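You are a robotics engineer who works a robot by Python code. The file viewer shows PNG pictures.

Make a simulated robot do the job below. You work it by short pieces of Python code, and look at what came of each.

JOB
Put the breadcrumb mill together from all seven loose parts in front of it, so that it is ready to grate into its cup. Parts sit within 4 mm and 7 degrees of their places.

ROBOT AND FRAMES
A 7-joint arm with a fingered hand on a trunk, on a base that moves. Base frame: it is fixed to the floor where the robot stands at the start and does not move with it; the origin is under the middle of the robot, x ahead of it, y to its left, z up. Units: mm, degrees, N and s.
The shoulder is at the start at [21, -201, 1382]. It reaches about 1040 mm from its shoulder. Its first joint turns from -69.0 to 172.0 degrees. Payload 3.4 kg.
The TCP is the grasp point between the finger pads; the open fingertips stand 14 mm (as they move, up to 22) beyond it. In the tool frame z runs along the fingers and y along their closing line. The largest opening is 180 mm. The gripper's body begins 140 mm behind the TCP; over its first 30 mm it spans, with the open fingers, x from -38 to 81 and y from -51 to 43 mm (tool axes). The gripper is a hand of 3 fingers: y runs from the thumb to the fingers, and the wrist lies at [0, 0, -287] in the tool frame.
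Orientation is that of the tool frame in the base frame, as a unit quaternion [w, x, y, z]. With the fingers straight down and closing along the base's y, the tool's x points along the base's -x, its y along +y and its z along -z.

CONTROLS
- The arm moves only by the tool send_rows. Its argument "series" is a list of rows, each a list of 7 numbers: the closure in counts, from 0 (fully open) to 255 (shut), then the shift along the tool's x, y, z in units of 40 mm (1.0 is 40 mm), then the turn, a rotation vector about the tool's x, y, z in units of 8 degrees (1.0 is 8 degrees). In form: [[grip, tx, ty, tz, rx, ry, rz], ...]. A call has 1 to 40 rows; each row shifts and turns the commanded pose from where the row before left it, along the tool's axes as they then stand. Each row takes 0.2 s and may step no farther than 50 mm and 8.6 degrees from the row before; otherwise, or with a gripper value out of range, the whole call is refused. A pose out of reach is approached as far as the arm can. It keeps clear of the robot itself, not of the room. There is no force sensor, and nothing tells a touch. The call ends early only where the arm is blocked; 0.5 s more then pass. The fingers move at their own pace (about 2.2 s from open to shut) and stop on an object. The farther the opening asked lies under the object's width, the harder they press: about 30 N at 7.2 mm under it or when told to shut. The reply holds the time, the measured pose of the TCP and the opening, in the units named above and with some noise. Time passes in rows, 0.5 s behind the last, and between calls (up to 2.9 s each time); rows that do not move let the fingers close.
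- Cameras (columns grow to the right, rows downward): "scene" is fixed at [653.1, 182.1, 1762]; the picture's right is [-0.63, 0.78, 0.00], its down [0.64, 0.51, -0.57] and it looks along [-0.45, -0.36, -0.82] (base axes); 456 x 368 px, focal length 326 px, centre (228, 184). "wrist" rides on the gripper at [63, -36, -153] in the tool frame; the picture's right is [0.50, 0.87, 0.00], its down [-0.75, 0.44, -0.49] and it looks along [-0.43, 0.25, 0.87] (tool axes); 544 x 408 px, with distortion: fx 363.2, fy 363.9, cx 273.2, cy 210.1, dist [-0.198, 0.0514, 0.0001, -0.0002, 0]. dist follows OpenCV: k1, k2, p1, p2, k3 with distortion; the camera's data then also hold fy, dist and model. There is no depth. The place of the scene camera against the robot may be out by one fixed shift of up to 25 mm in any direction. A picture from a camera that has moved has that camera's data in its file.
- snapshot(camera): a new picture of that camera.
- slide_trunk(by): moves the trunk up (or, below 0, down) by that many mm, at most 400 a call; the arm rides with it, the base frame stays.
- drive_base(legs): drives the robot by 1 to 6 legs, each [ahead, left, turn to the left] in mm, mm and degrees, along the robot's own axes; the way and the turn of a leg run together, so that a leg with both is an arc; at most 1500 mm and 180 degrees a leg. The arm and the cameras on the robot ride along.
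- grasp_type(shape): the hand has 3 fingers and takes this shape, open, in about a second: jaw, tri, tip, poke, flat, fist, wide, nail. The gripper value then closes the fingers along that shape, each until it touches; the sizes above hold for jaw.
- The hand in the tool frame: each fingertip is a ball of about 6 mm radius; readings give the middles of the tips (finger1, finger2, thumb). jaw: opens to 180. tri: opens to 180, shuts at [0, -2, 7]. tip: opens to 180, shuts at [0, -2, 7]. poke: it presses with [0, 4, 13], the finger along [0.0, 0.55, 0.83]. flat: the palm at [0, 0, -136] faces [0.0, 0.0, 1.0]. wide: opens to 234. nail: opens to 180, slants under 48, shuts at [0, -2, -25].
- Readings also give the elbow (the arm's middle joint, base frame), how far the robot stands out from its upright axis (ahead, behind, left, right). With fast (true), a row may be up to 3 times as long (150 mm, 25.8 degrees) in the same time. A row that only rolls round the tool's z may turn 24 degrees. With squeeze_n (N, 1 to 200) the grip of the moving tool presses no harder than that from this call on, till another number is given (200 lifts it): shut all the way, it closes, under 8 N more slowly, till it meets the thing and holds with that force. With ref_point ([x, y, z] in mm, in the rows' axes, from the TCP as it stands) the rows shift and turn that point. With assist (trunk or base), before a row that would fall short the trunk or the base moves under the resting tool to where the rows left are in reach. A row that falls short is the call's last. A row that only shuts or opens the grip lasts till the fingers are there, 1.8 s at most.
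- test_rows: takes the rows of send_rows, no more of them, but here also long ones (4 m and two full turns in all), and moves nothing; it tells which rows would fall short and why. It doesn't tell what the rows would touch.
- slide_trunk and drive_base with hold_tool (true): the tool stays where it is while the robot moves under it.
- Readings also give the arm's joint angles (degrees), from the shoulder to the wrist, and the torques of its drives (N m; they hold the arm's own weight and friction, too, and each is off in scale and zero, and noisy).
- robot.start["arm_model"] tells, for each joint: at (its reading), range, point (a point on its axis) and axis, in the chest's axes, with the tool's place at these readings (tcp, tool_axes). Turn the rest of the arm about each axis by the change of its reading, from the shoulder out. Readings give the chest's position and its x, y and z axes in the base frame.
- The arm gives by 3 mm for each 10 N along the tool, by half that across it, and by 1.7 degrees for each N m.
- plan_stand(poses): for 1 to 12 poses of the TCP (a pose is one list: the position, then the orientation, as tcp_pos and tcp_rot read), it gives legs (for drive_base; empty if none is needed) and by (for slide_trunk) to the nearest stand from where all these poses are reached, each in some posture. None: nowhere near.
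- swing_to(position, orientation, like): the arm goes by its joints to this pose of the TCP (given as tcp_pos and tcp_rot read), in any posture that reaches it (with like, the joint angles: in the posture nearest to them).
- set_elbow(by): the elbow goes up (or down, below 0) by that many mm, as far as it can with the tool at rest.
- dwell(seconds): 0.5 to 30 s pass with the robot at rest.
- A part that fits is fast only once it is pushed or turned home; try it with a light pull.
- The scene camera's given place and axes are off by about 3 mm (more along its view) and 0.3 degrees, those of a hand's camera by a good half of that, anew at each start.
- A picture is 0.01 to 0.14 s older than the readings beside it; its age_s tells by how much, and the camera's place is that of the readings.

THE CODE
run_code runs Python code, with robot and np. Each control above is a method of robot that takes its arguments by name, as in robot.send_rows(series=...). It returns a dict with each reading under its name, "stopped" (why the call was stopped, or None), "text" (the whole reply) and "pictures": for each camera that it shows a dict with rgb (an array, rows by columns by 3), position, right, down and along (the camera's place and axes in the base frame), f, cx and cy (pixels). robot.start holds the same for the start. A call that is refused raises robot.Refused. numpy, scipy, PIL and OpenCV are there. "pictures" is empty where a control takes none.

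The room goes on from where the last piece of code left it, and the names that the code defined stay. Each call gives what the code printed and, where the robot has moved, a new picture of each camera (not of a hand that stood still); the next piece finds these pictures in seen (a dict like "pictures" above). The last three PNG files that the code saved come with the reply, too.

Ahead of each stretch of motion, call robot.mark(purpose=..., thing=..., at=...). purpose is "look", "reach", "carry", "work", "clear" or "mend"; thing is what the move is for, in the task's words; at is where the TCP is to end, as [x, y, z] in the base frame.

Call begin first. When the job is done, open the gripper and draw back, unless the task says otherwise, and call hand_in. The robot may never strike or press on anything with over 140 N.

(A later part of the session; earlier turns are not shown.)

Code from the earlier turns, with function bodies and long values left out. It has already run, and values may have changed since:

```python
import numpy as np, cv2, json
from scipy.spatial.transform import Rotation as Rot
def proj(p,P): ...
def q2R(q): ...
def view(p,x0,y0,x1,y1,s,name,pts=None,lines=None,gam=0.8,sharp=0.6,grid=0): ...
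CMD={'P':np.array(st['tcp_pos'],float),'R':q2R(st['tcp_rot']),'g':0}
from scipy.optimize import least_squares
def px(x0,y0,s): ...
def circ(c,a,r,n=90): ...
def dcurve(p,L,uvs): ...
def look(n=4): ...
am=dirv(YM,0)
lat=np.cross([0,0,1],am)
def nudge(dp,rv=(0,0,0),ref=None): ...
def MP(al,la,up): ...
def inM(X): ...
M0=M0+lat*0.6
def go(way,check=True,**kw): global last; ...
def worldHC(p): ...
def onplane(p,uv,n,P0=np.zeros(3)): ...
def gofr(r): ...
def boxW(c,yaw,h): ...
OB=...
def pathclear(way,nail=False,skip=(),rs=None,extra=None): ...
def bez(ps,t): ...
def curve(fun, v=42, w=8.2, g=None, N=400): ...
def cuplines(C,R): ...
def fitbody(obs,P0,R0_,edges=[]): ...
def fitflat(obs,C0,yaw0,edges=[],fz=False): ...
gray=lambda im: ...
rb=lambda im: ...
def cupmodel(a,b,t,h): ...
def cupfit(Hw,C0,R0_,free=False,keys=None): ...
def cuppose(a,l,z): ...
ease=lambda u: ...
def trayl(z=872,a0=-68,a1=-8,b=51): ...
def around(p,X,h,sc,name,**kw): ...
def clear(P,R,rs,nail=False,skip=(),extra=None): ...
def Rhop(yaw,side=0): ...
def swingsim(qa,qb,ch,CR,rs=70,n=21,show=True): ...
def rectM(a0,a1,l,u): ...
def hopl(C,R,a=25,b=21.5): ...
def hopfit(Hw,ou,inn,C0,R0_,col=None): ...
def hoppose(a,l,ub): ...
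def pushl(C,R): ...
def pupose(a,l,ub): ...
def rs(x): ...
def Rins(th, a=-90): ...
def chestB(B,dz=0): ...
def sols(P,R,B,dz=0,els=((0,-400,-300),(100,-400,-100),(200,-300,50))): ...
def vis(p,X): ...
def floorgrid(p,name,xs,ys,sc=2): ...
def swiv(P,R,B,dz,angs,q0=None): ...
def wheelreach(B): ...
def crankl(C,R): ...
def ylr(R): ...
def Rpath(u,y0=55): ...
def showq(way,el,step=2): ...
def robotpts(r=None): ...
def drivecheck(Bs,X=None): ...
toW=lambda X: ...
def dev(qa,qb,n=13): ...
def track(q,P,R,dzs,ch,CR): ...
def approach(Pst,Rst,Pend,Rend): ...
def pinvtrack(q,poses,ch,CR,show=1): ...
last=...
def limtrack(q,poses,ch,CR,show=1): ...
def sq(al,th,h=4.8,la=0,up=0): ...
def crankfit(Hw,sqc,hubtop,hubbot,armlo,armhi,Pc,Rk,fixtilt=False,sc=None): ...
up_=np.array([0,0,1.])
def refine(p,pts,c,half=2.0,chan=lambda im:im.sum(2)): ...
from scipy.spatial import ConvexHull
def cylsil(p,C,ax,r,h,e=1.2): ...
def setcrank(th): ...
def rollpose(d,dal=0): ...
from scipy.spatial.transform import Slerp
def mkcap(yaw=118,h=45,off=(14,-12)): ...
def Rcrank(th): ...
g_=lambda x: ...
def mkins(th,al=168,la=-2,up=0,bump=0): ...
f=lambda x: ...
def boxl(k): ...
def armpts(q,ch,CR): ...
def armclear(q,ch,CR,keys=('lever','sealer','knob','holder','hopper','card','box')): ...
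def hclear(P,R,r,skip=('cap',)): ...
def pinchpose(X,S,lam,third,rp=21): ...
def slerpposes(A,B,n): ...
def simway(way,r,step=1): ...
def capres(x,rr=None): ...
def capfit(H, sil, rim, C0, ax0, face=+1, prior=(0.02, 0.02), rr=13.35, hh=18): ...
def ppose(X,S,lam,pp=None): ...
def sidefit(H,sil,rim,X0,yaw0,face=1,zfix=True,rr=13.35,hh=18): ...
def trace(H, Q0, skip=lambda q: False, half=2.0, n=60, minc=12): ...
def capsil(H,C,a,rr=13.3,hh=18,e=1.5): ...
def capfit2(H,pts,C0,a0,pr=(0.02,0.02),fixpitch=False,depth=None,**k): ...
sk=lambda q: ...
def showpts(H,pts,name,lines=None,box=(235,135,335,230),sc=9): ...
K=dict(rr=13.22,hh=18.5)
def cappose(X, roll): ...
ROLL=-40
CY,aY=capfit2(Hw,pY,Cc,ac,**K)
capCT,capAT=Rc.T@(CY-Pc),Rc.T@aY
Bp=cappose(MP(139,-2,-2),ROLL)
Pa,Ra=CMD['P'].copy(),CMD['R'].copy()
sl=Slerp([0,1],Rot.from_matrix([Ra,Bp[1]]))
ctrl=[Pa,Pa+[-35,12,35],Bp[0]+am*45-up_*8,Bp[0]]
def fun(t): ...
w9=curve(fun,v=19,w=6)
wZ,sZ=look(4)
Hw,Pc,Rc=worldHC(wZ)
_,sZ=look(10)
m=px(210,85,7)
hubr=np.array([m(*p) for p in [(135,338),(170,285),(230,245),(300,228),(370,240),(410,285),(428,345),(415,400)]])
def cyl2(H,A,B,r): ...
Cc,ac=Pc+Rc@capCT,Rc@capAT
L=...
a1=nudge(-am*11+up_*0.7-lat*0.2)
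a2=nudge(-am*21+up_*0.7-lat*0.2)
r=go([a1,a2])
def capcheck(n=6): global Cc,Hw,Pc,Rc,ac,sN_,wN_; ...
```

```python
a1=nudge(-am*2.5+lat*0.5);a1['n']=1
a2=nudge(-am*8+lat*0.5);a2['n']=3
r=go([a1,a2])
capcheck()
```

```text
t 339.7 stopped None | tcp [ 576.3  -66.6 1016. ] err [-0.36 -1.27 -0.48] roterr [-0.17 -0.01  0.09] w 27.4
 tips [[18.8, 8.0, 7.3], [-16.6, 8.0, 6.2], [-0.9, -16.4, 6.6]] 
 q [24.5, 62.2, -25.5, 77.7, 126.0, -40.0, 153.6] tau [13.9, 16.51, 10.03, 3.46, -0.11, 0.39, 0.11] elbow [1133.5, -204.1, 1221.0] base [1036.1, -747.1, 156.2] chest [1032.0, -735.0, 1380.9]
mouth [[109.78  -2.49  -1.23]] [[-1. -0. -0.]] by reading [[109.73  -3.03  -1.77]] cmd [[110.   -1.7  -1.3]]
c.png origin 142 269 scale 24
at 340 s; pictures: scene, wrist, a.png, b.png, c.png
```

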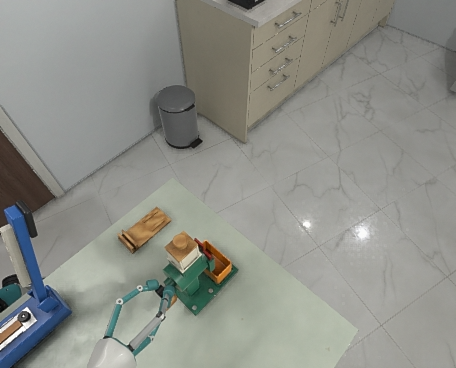

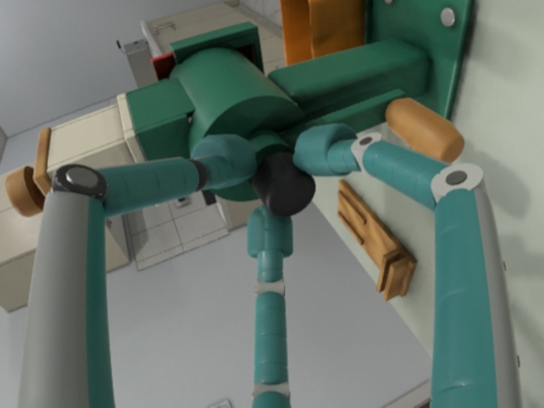

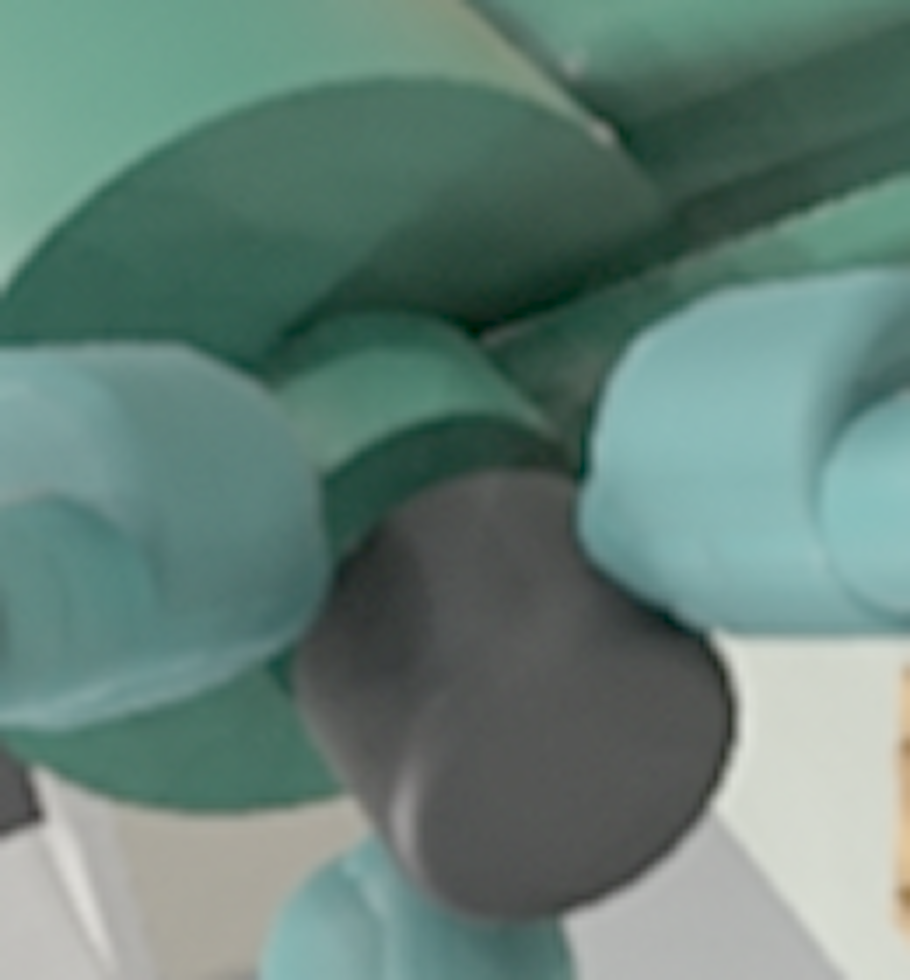

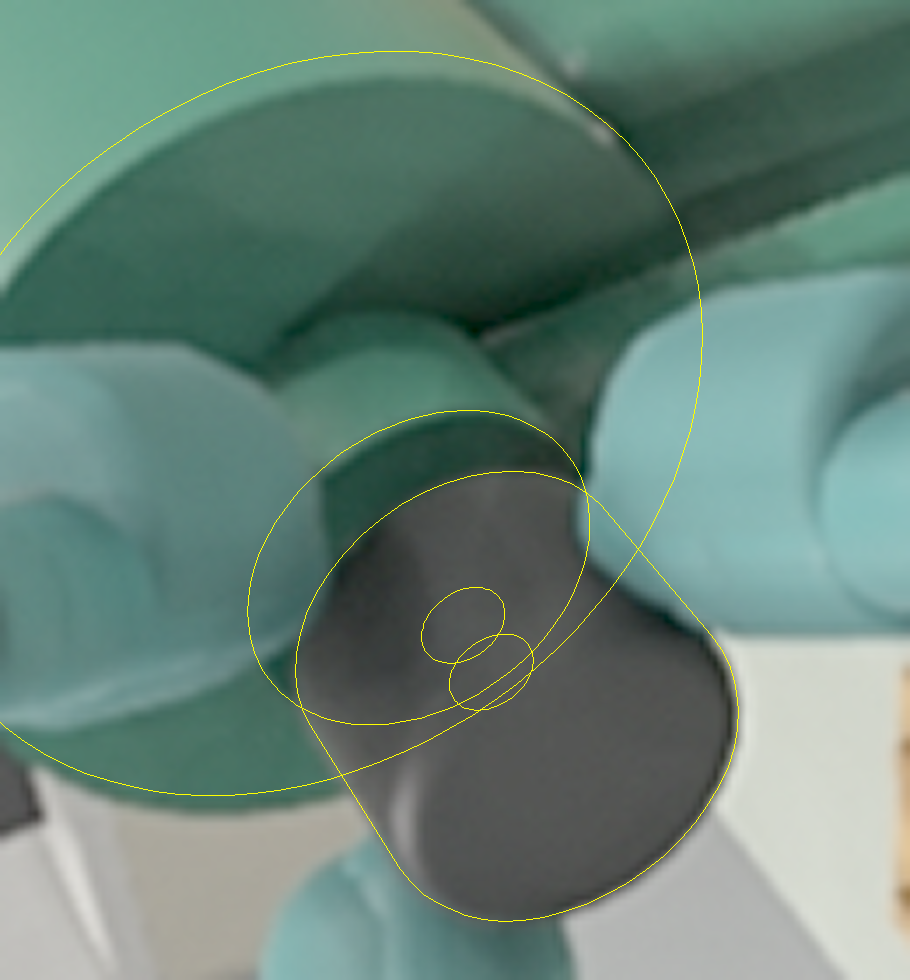

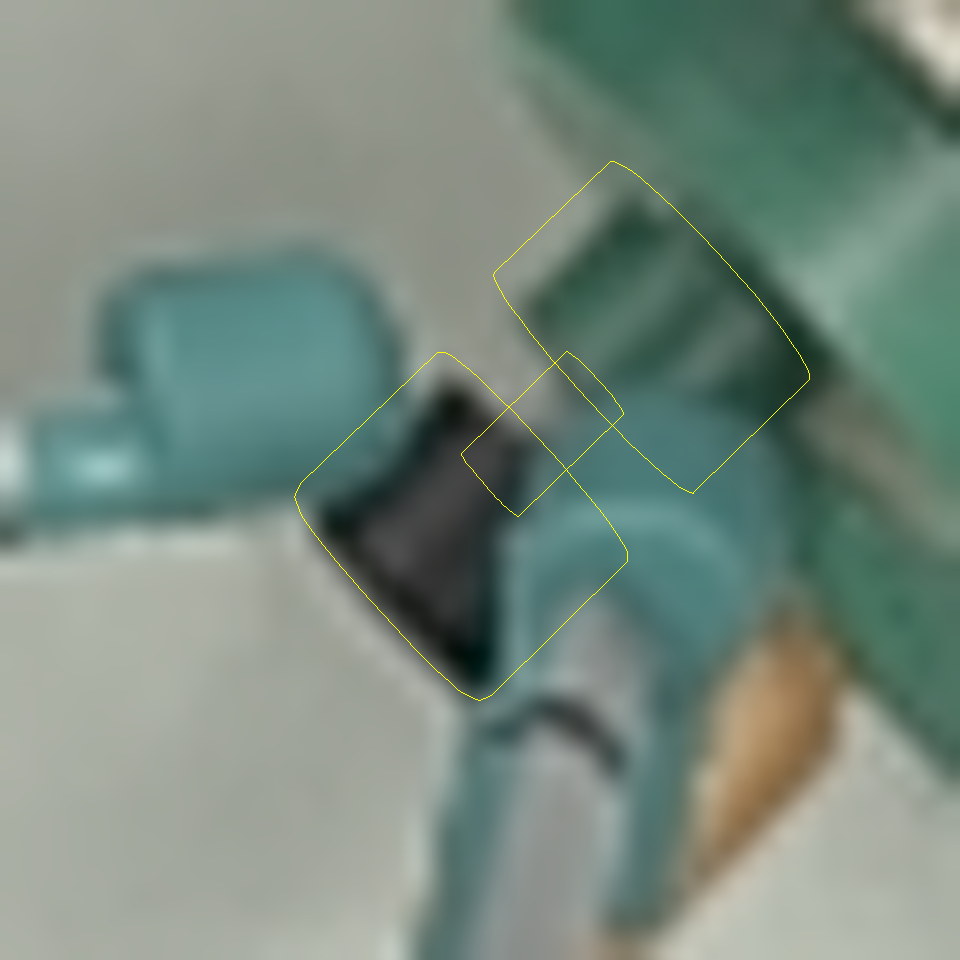

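```python
a2=nudge(-am*6);a2['n']=3
r=go([a2])
capcheck()
```

```text
t 340.8 stopped None | tcp [ 571.2  -65.1 1015.5] err [ 0.52 -0.15 -0.98] roterr [-0.17 -0.01  0.09] w 27.4
 tips [[18.8, 8.0, 7.3], [-16.6, 8.0, 6.2], [-0.9, -16.4, 6.6]] 
 q [25.6, 61.4, -26.0, 77.0, 125.2, -40.1, 153.9] tau [14.39, 16.4, 9.61, 3.9, -0.11, 0.32, 0.13] elbow [1128.6, -202.4, 1216.2] base [1036.1, -747.1, 156.2] chest [1032.1, -735.0, 1380.9]
mouth [[103.03  -1.95  -1.55]] [[-1.  0.  0.]] by reading [[104.55  -1.86  -2.27]] cmd [[104.   -1.7  -1.3]]
c.png origin 142 269 scale 24
at 341 s; pictures: scene, wrist, a.png, b.png, c.png
```

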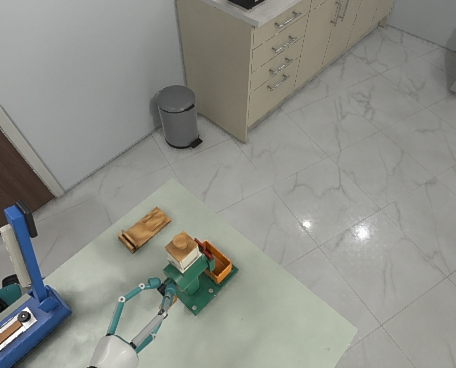

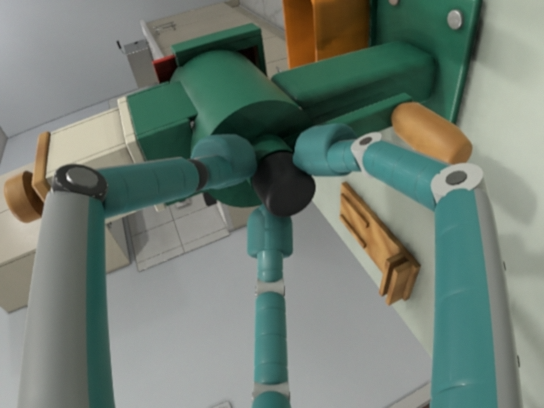

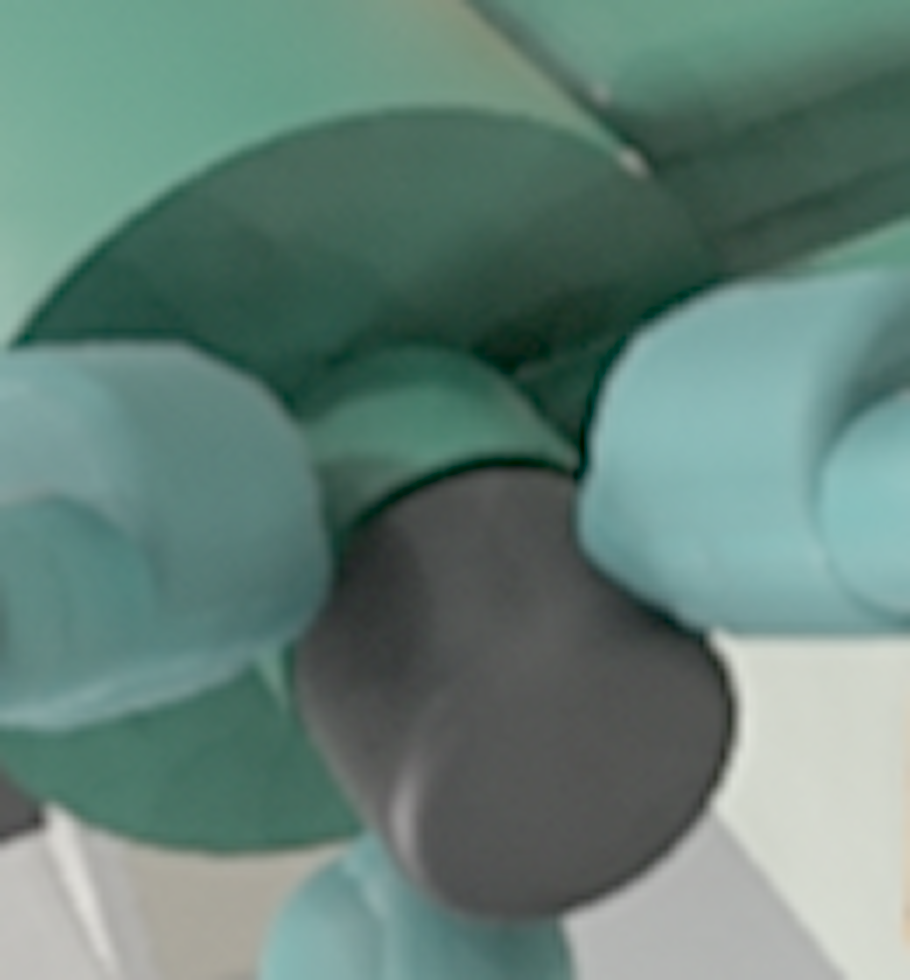

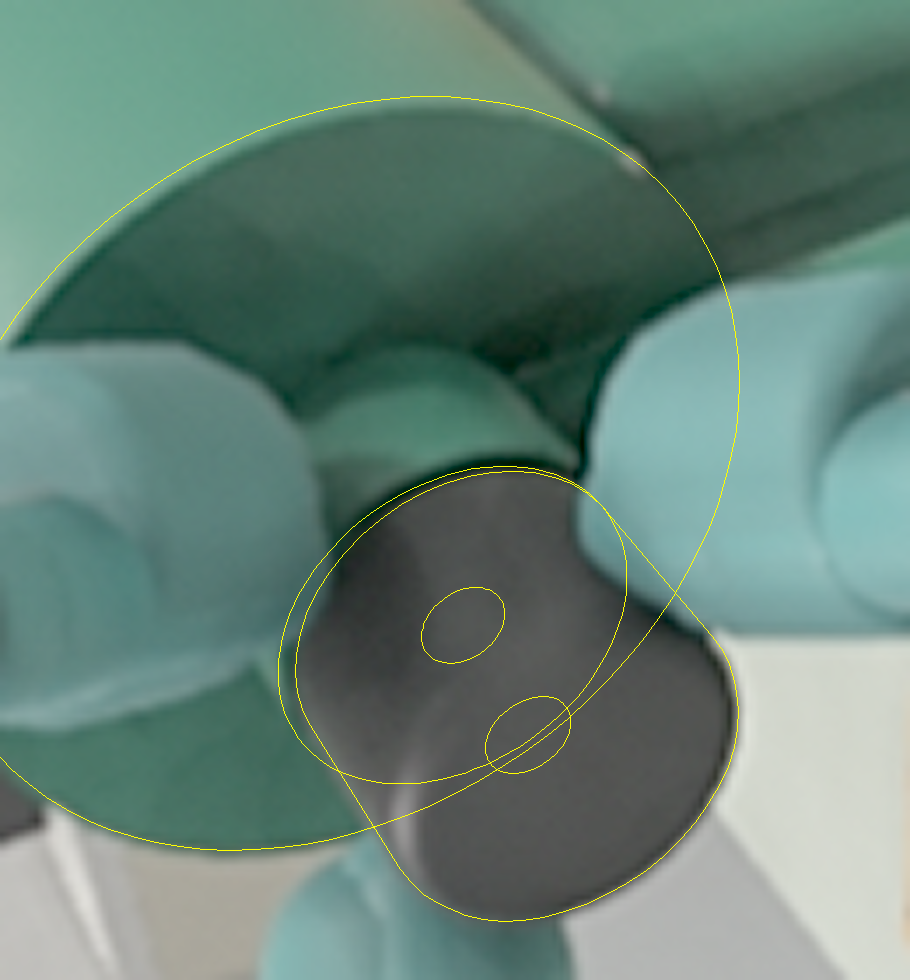

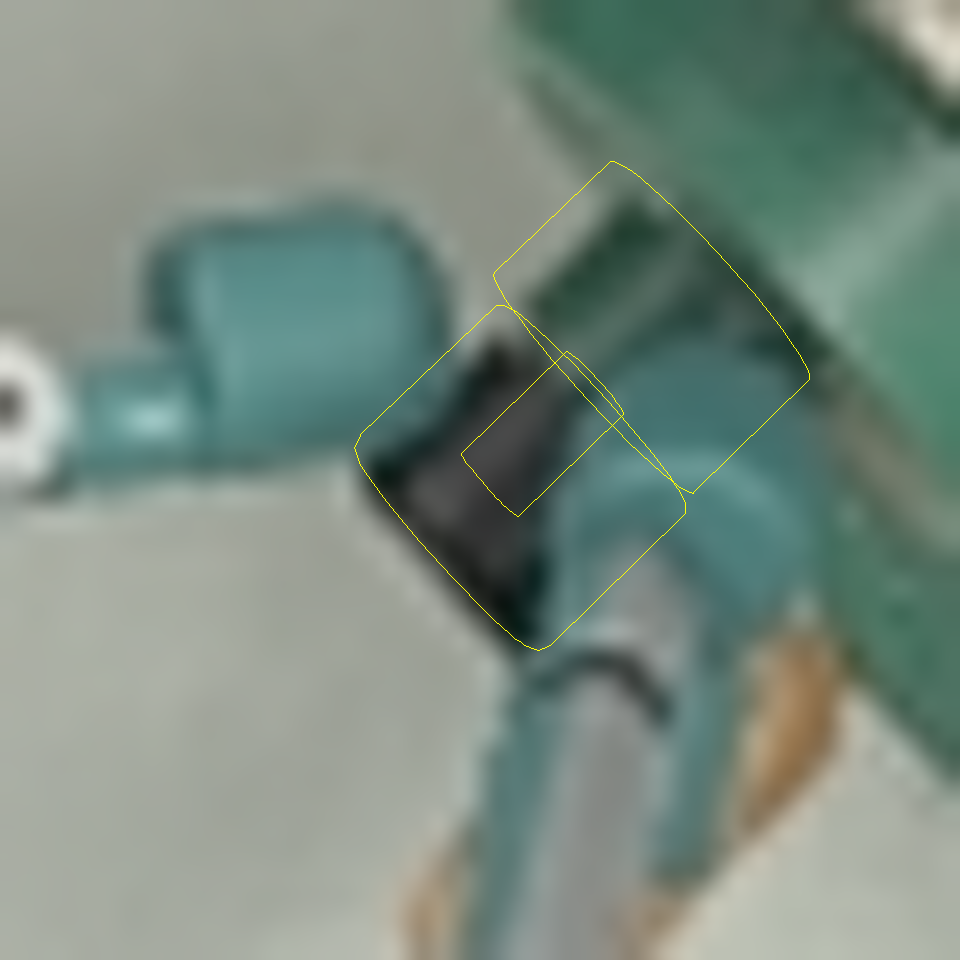

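```python
robot.mark(purpose='work',thing='black cap',at=[round(float(x)) for x in CMD['P']-am*3])
a2=nudge(-am*4.5);a2['n']=3
r=go([a2])
capcheck()
```

```text
t 341.9 stopped None | tcp [ 568.3  -63.9 1015.6] err [ 2.12  0.76 -0.88] roterr [-0.17 -0.01  0.09] w 27.6
 tips [[17.0, 8.2, 5.8], [-18.5, 9.3, 6.4], [-0.9, -16.4, 6.6]] 
 q [26.6, 60.7, -26.4, 76.0, 124.5, -40.8, 154.1] tau [15.2, 16.17, 10.45, 3.37, -0.27, 0.92, 0.09] elbow [1123.0, -208.5, 1213.5] base [1036.0, -747.1, 156.2] chest [1033.8, -735.5, 1380.7]
mouth [[101.55  -2.21  -1.77]] [[-1. -0. -0.]] by reading [[101.58  -0.85  -2.17]] cmd [[99.5 -1.7 -1.3]]
c.png origin 142 269 scale 24
at 342 s; pictures: scene, wrist, a.png, b.png, c.png
```

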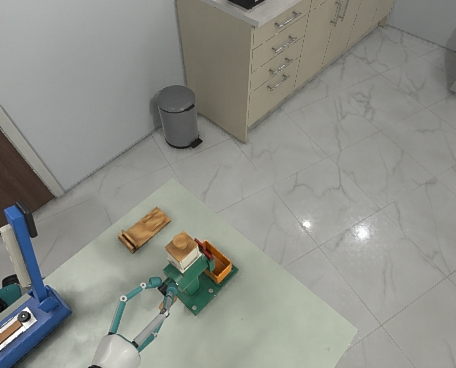

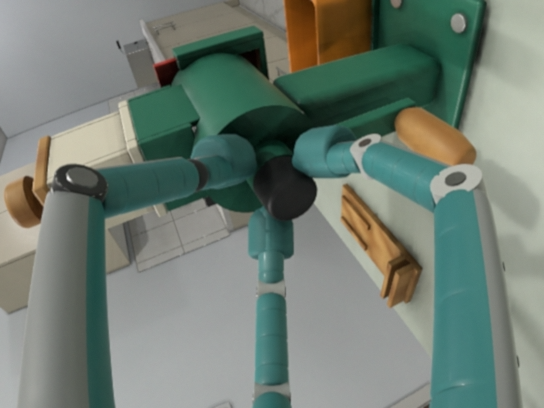

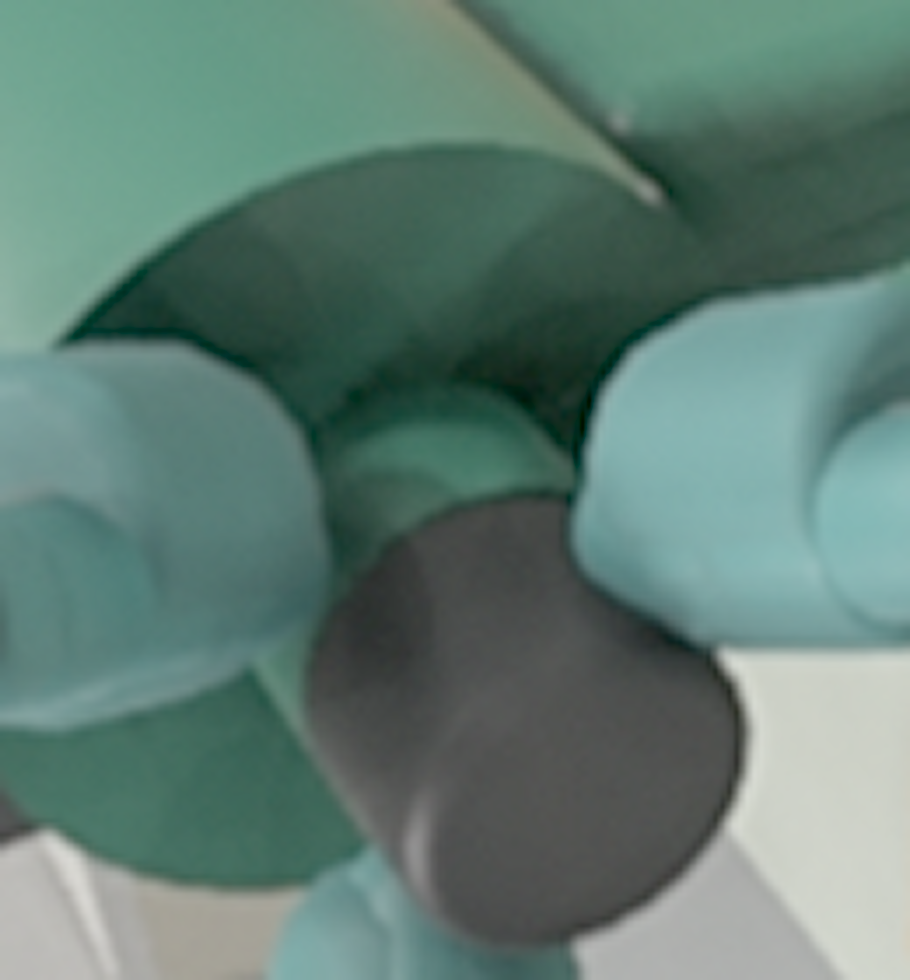

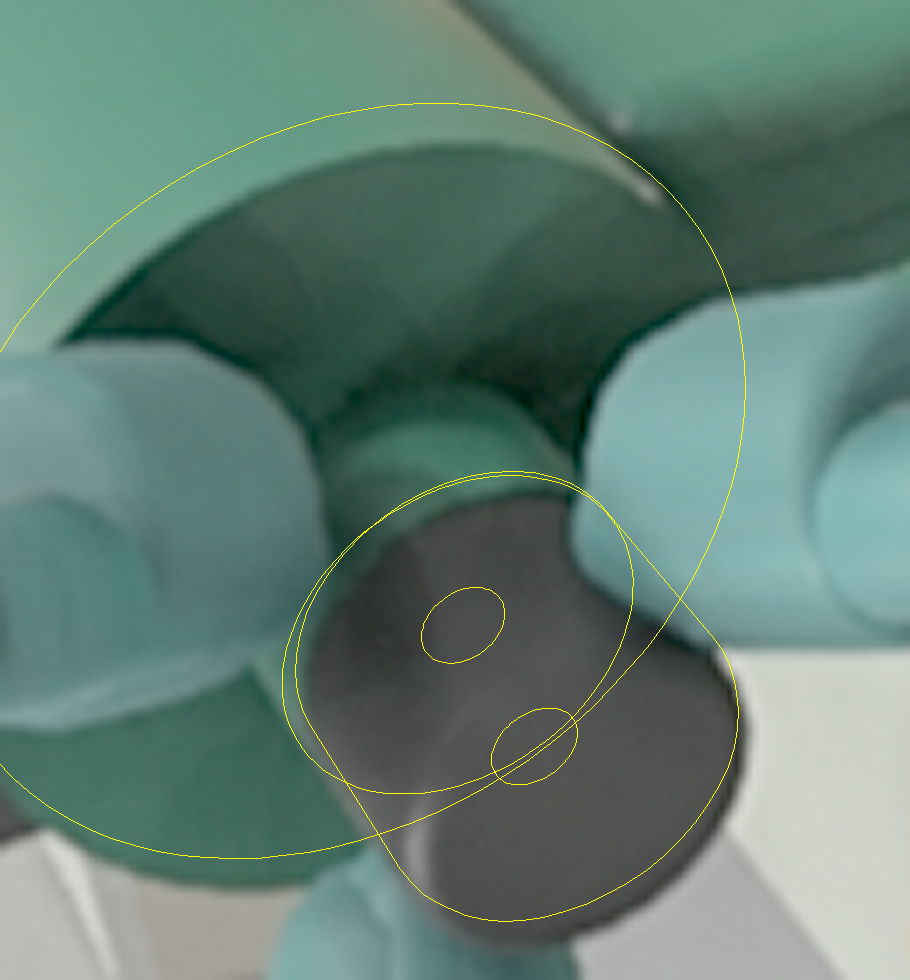

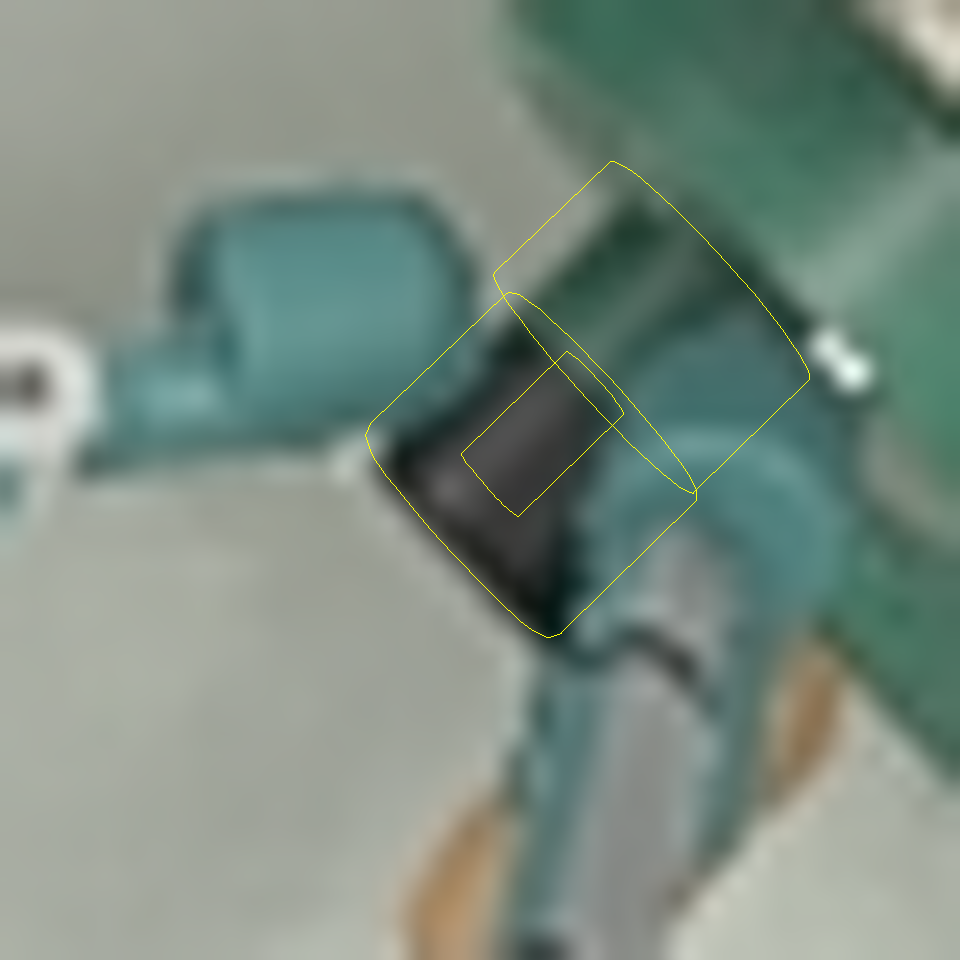

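```python
wSeat=wN_;sSeat=sN_
a2=nudge(-am*4);a2['n']=2
r=go([dict(P=CMD['P'],R=CMD['R'],g=gofr(15.5),n=1),dict(P=CMD['P'],R=CMD['R'],n=1),a2],squeeze_n=12)
capcheck()
```

```text
t 343.6 stopped None | tcp [ 567.2  -64.7 1016.3] err [ 5.01 -0.3  -0.18] roterr [-0.19 -0.08 -0.01] w 24.6
 tips [[14.5, 6.1, 5.8], [-16.2, 7.8, 7.1], [-0.7, -10.4, 3.2]] 
 q [27.1, 60.5, -26.7, 75.8, 124.1, -40.9, 154.4] tau [16.79, 14.96, 10.86, 4.71, 0.25, 1.45, 0.17] elbow [1121.6, -207.1, 1215.6] base [1036.1, -747.1, 156.2] chest [1037.1, -735.3, 1381.4]
mouth [[99.09 -1.29 -0.81]] [[-1. -0. -0.]] by reading [[100.53  -1.7   -1.48]] cmd [[95.5 -1.7 -1.3]]
c.png origin 142 269 scale 24
at 344 s; pictures: scene, wrist, a.png, b.png, c.png
```

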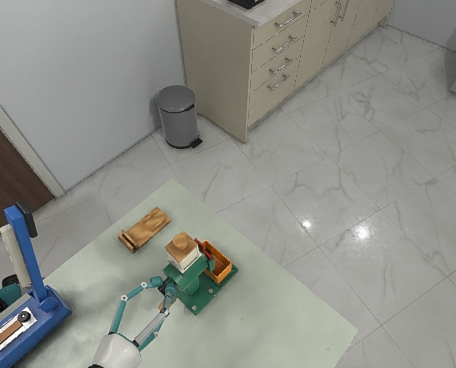

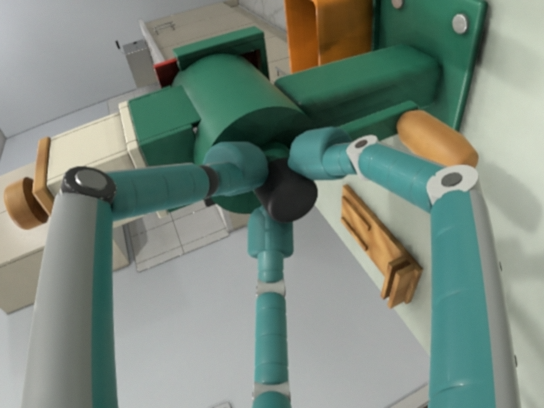

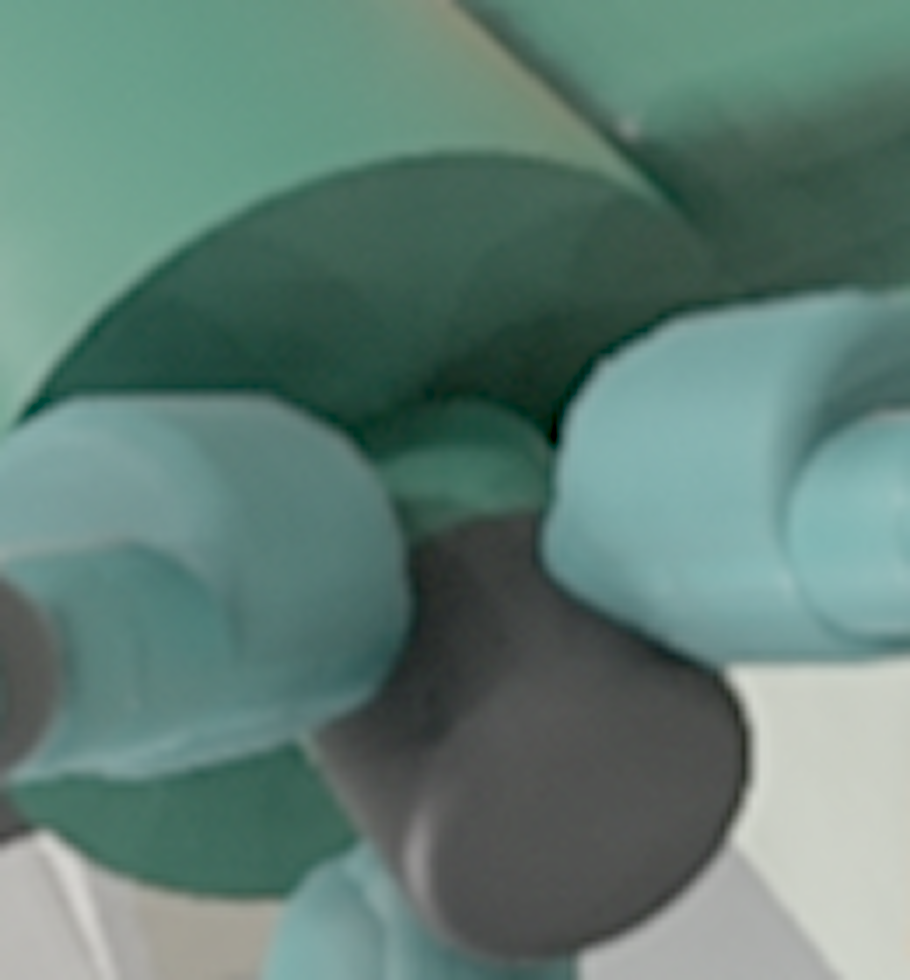

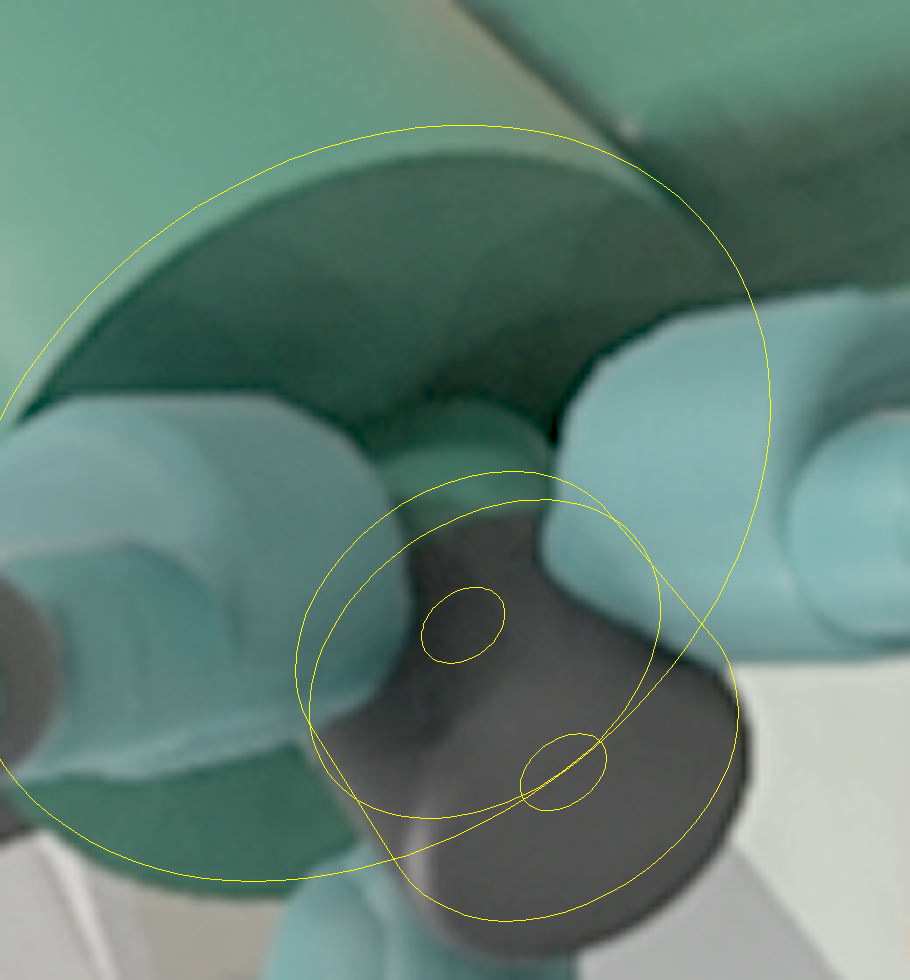

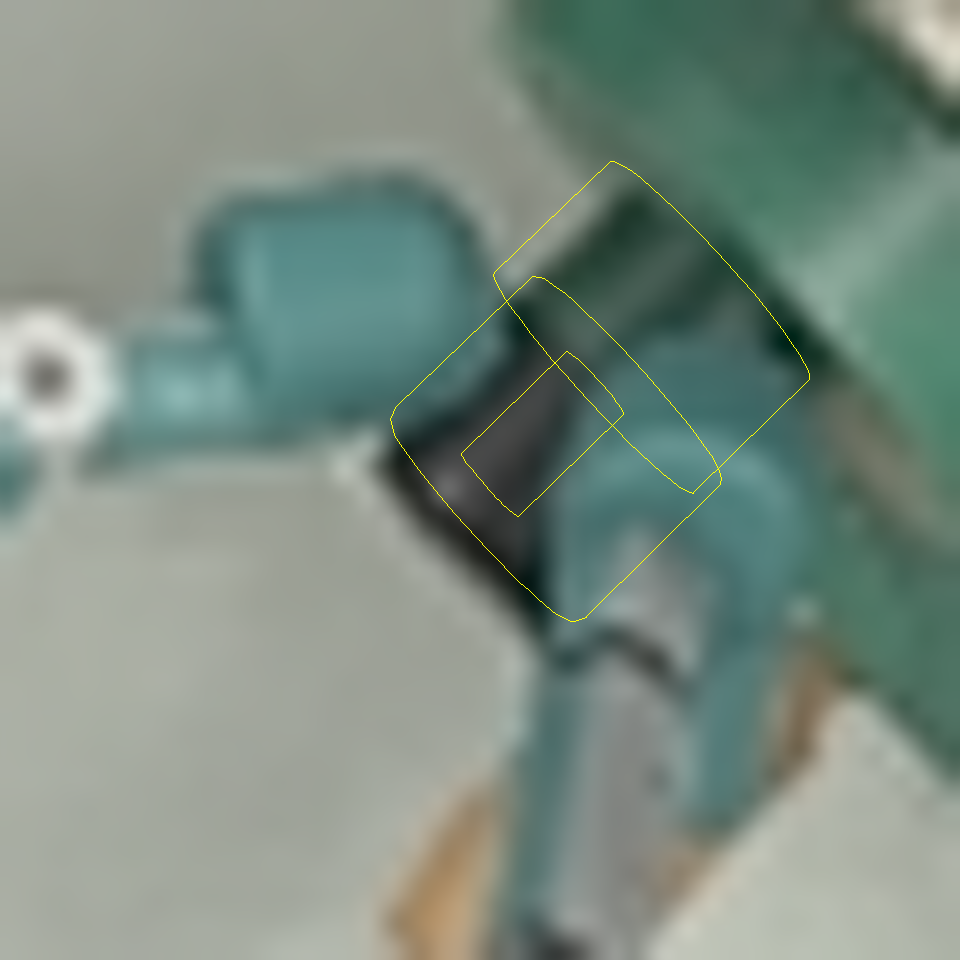

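```python
wPush=wN_;sPush=sN_
a2=nudge(am*10.5);a2['n']=3
r=go([a2])
capcheck()
```

```text
t 344.9 stopped None | tcp [ 572.9  -66.  1014.2] err [ 0.23 -0.92 -2.28] roterr [-0.21  0.07  0.06] w 25.1
 tips [[14.5, 6.1, 5.8], [-16.2, 7.8, 7.1], [0.3, -11.4, 5.2]] 
 q [25.2, 61.6, -25.8, 77.3, 125.2, -40.0, 153.9] tau [13.35, 18.02, 10.33, 3.61, 0.07, 0.3, 0.0] elbow [1130.3, -203.0, 1219.7] base [1036.0, -747.1, 156.2] chest [1034.7, -734.9, 1381.3]
mouth [[104.83  -2.37  -1.56]] [[-1.  0.  0.]] by reading [[106.29  -2.65  -3.54]] cmd [[106.   -1.7  -1.3]]
c.png origin 142 269 scale 24
at 345 s; pictures: scene, wrist, a.png, b.png, c.png
```

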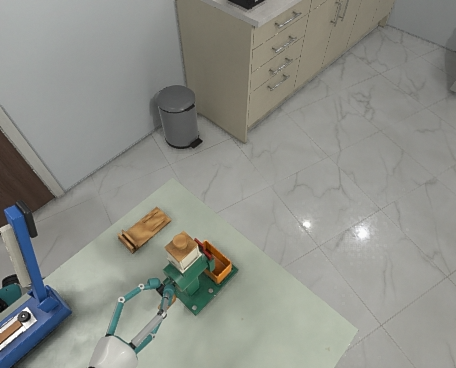

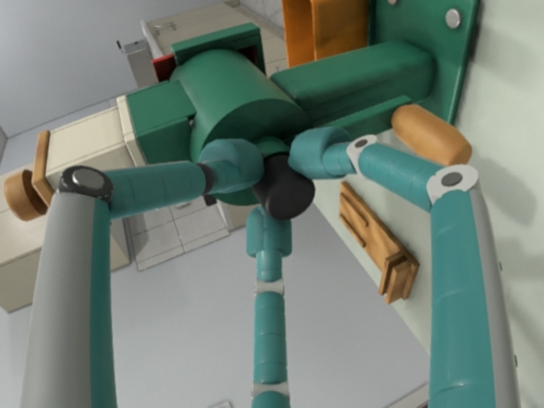

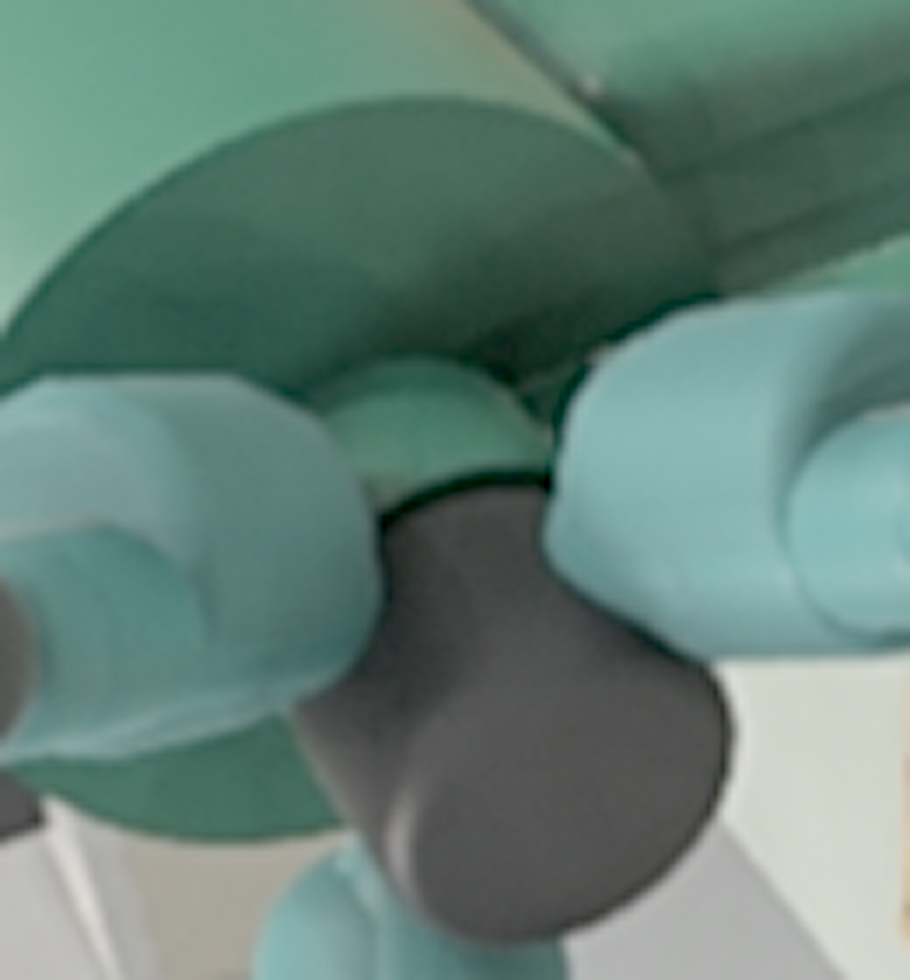

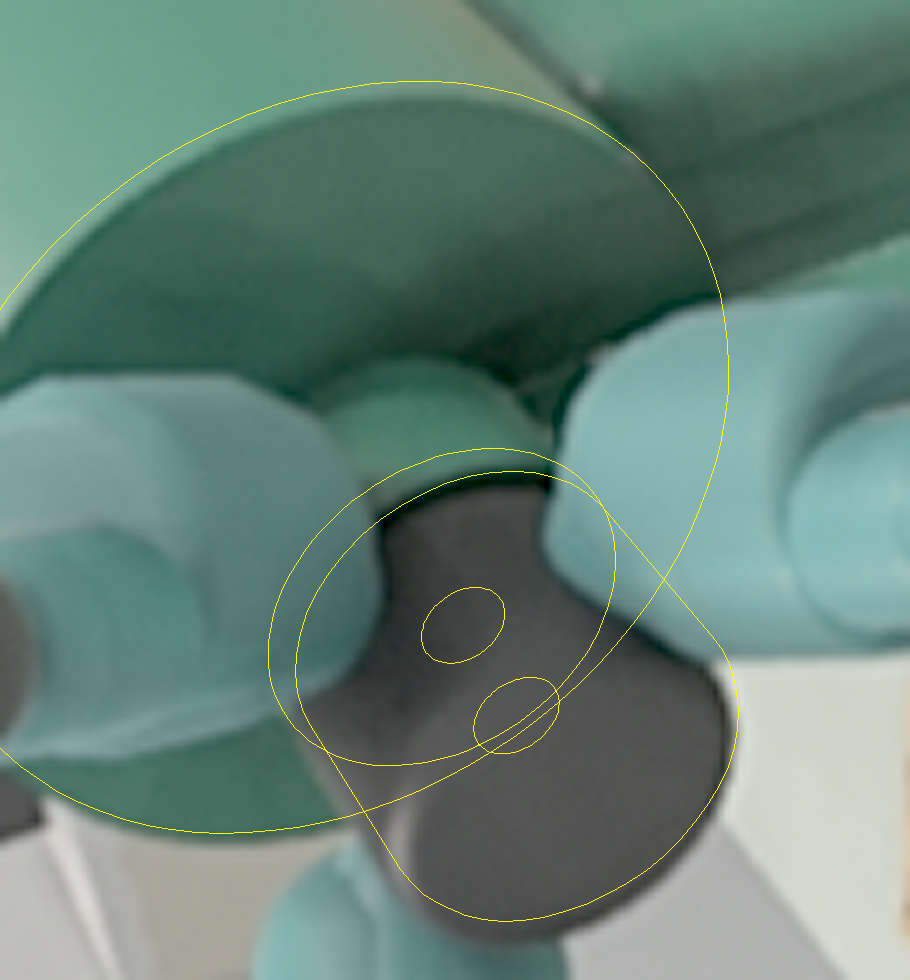

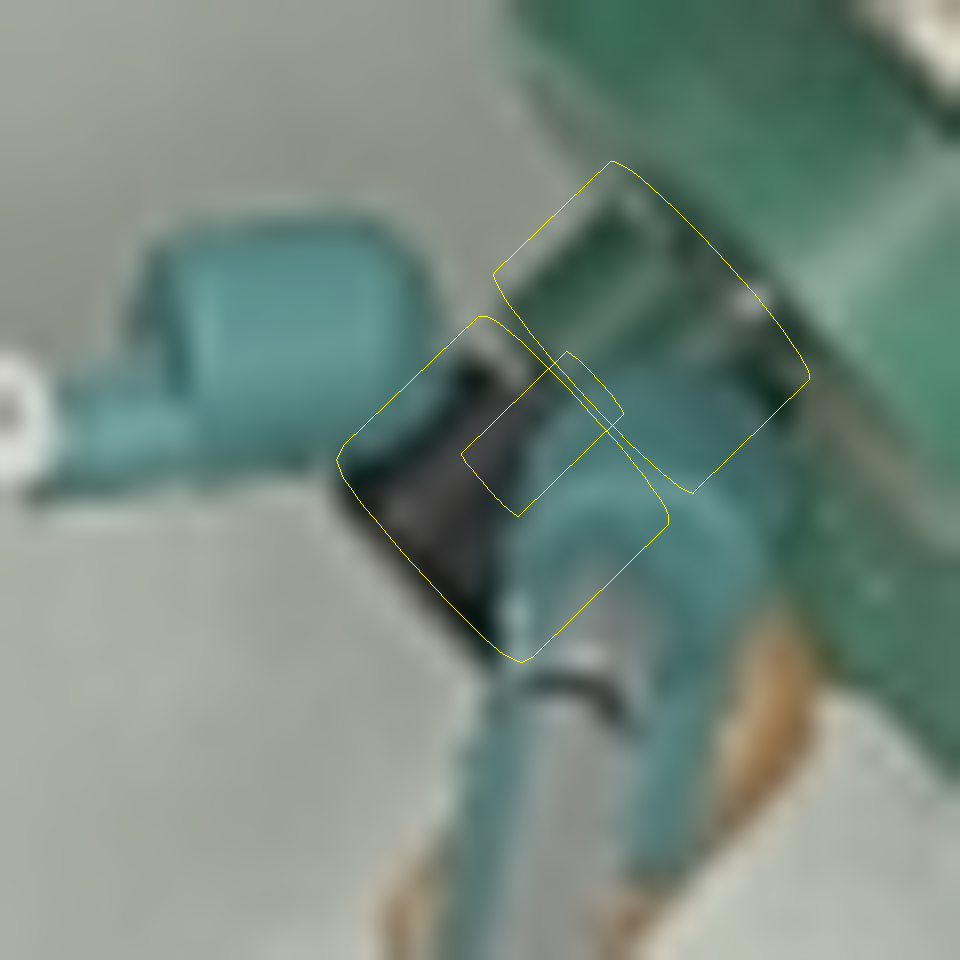

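```python
wPull=wN_;sPull=sN_
robot.mark(purpose='work',thing='black cap',at=[round(float(x)) for x in CMD['P']-am*6])
a1=nudge(-am*7);a1['n']=2
a2=nudge(-am*14.5);a2['n']=3
r=go([a1,a2,dict(P=a2['P'],R=a2['R'],n=1)],squeeze_n=18)
capcheck()
```

```text
t 346.3 stopped None | tcp [ 566.2  -63.8 1015.2] err [ 8.    0.35 -1.28] roterr [-0.19 -0.08 -0.01] w 25.1
 tips [[16.0, 5.6, 6.3], [-15.6, 7.5, 5.7], [0.8, -6.5, 2.1]] 
 q [27.3, 60.2, -26.7, 75.7, 123.7, -40.8, 154.6] tau [17.33, 11.66, 10.18, 5.12, 0.15, 1.79, 0.15] elbow [1119.4, -204.9, 1215.1] base [1036.2, -747.0, 156.2] chest [1037.0, -736.0, 1380.3]
mouth [[98.04 -1.86 -0.24]] [[-1.  0. -0.]] by reading [[99.47 -0.86 -2.58]] cmd [[91.5 -1.7 -1.3]]
c.png origin 142 269 scale 24
at 346 s; pictures: scene, wrist, a.png, b.png, c.png
```

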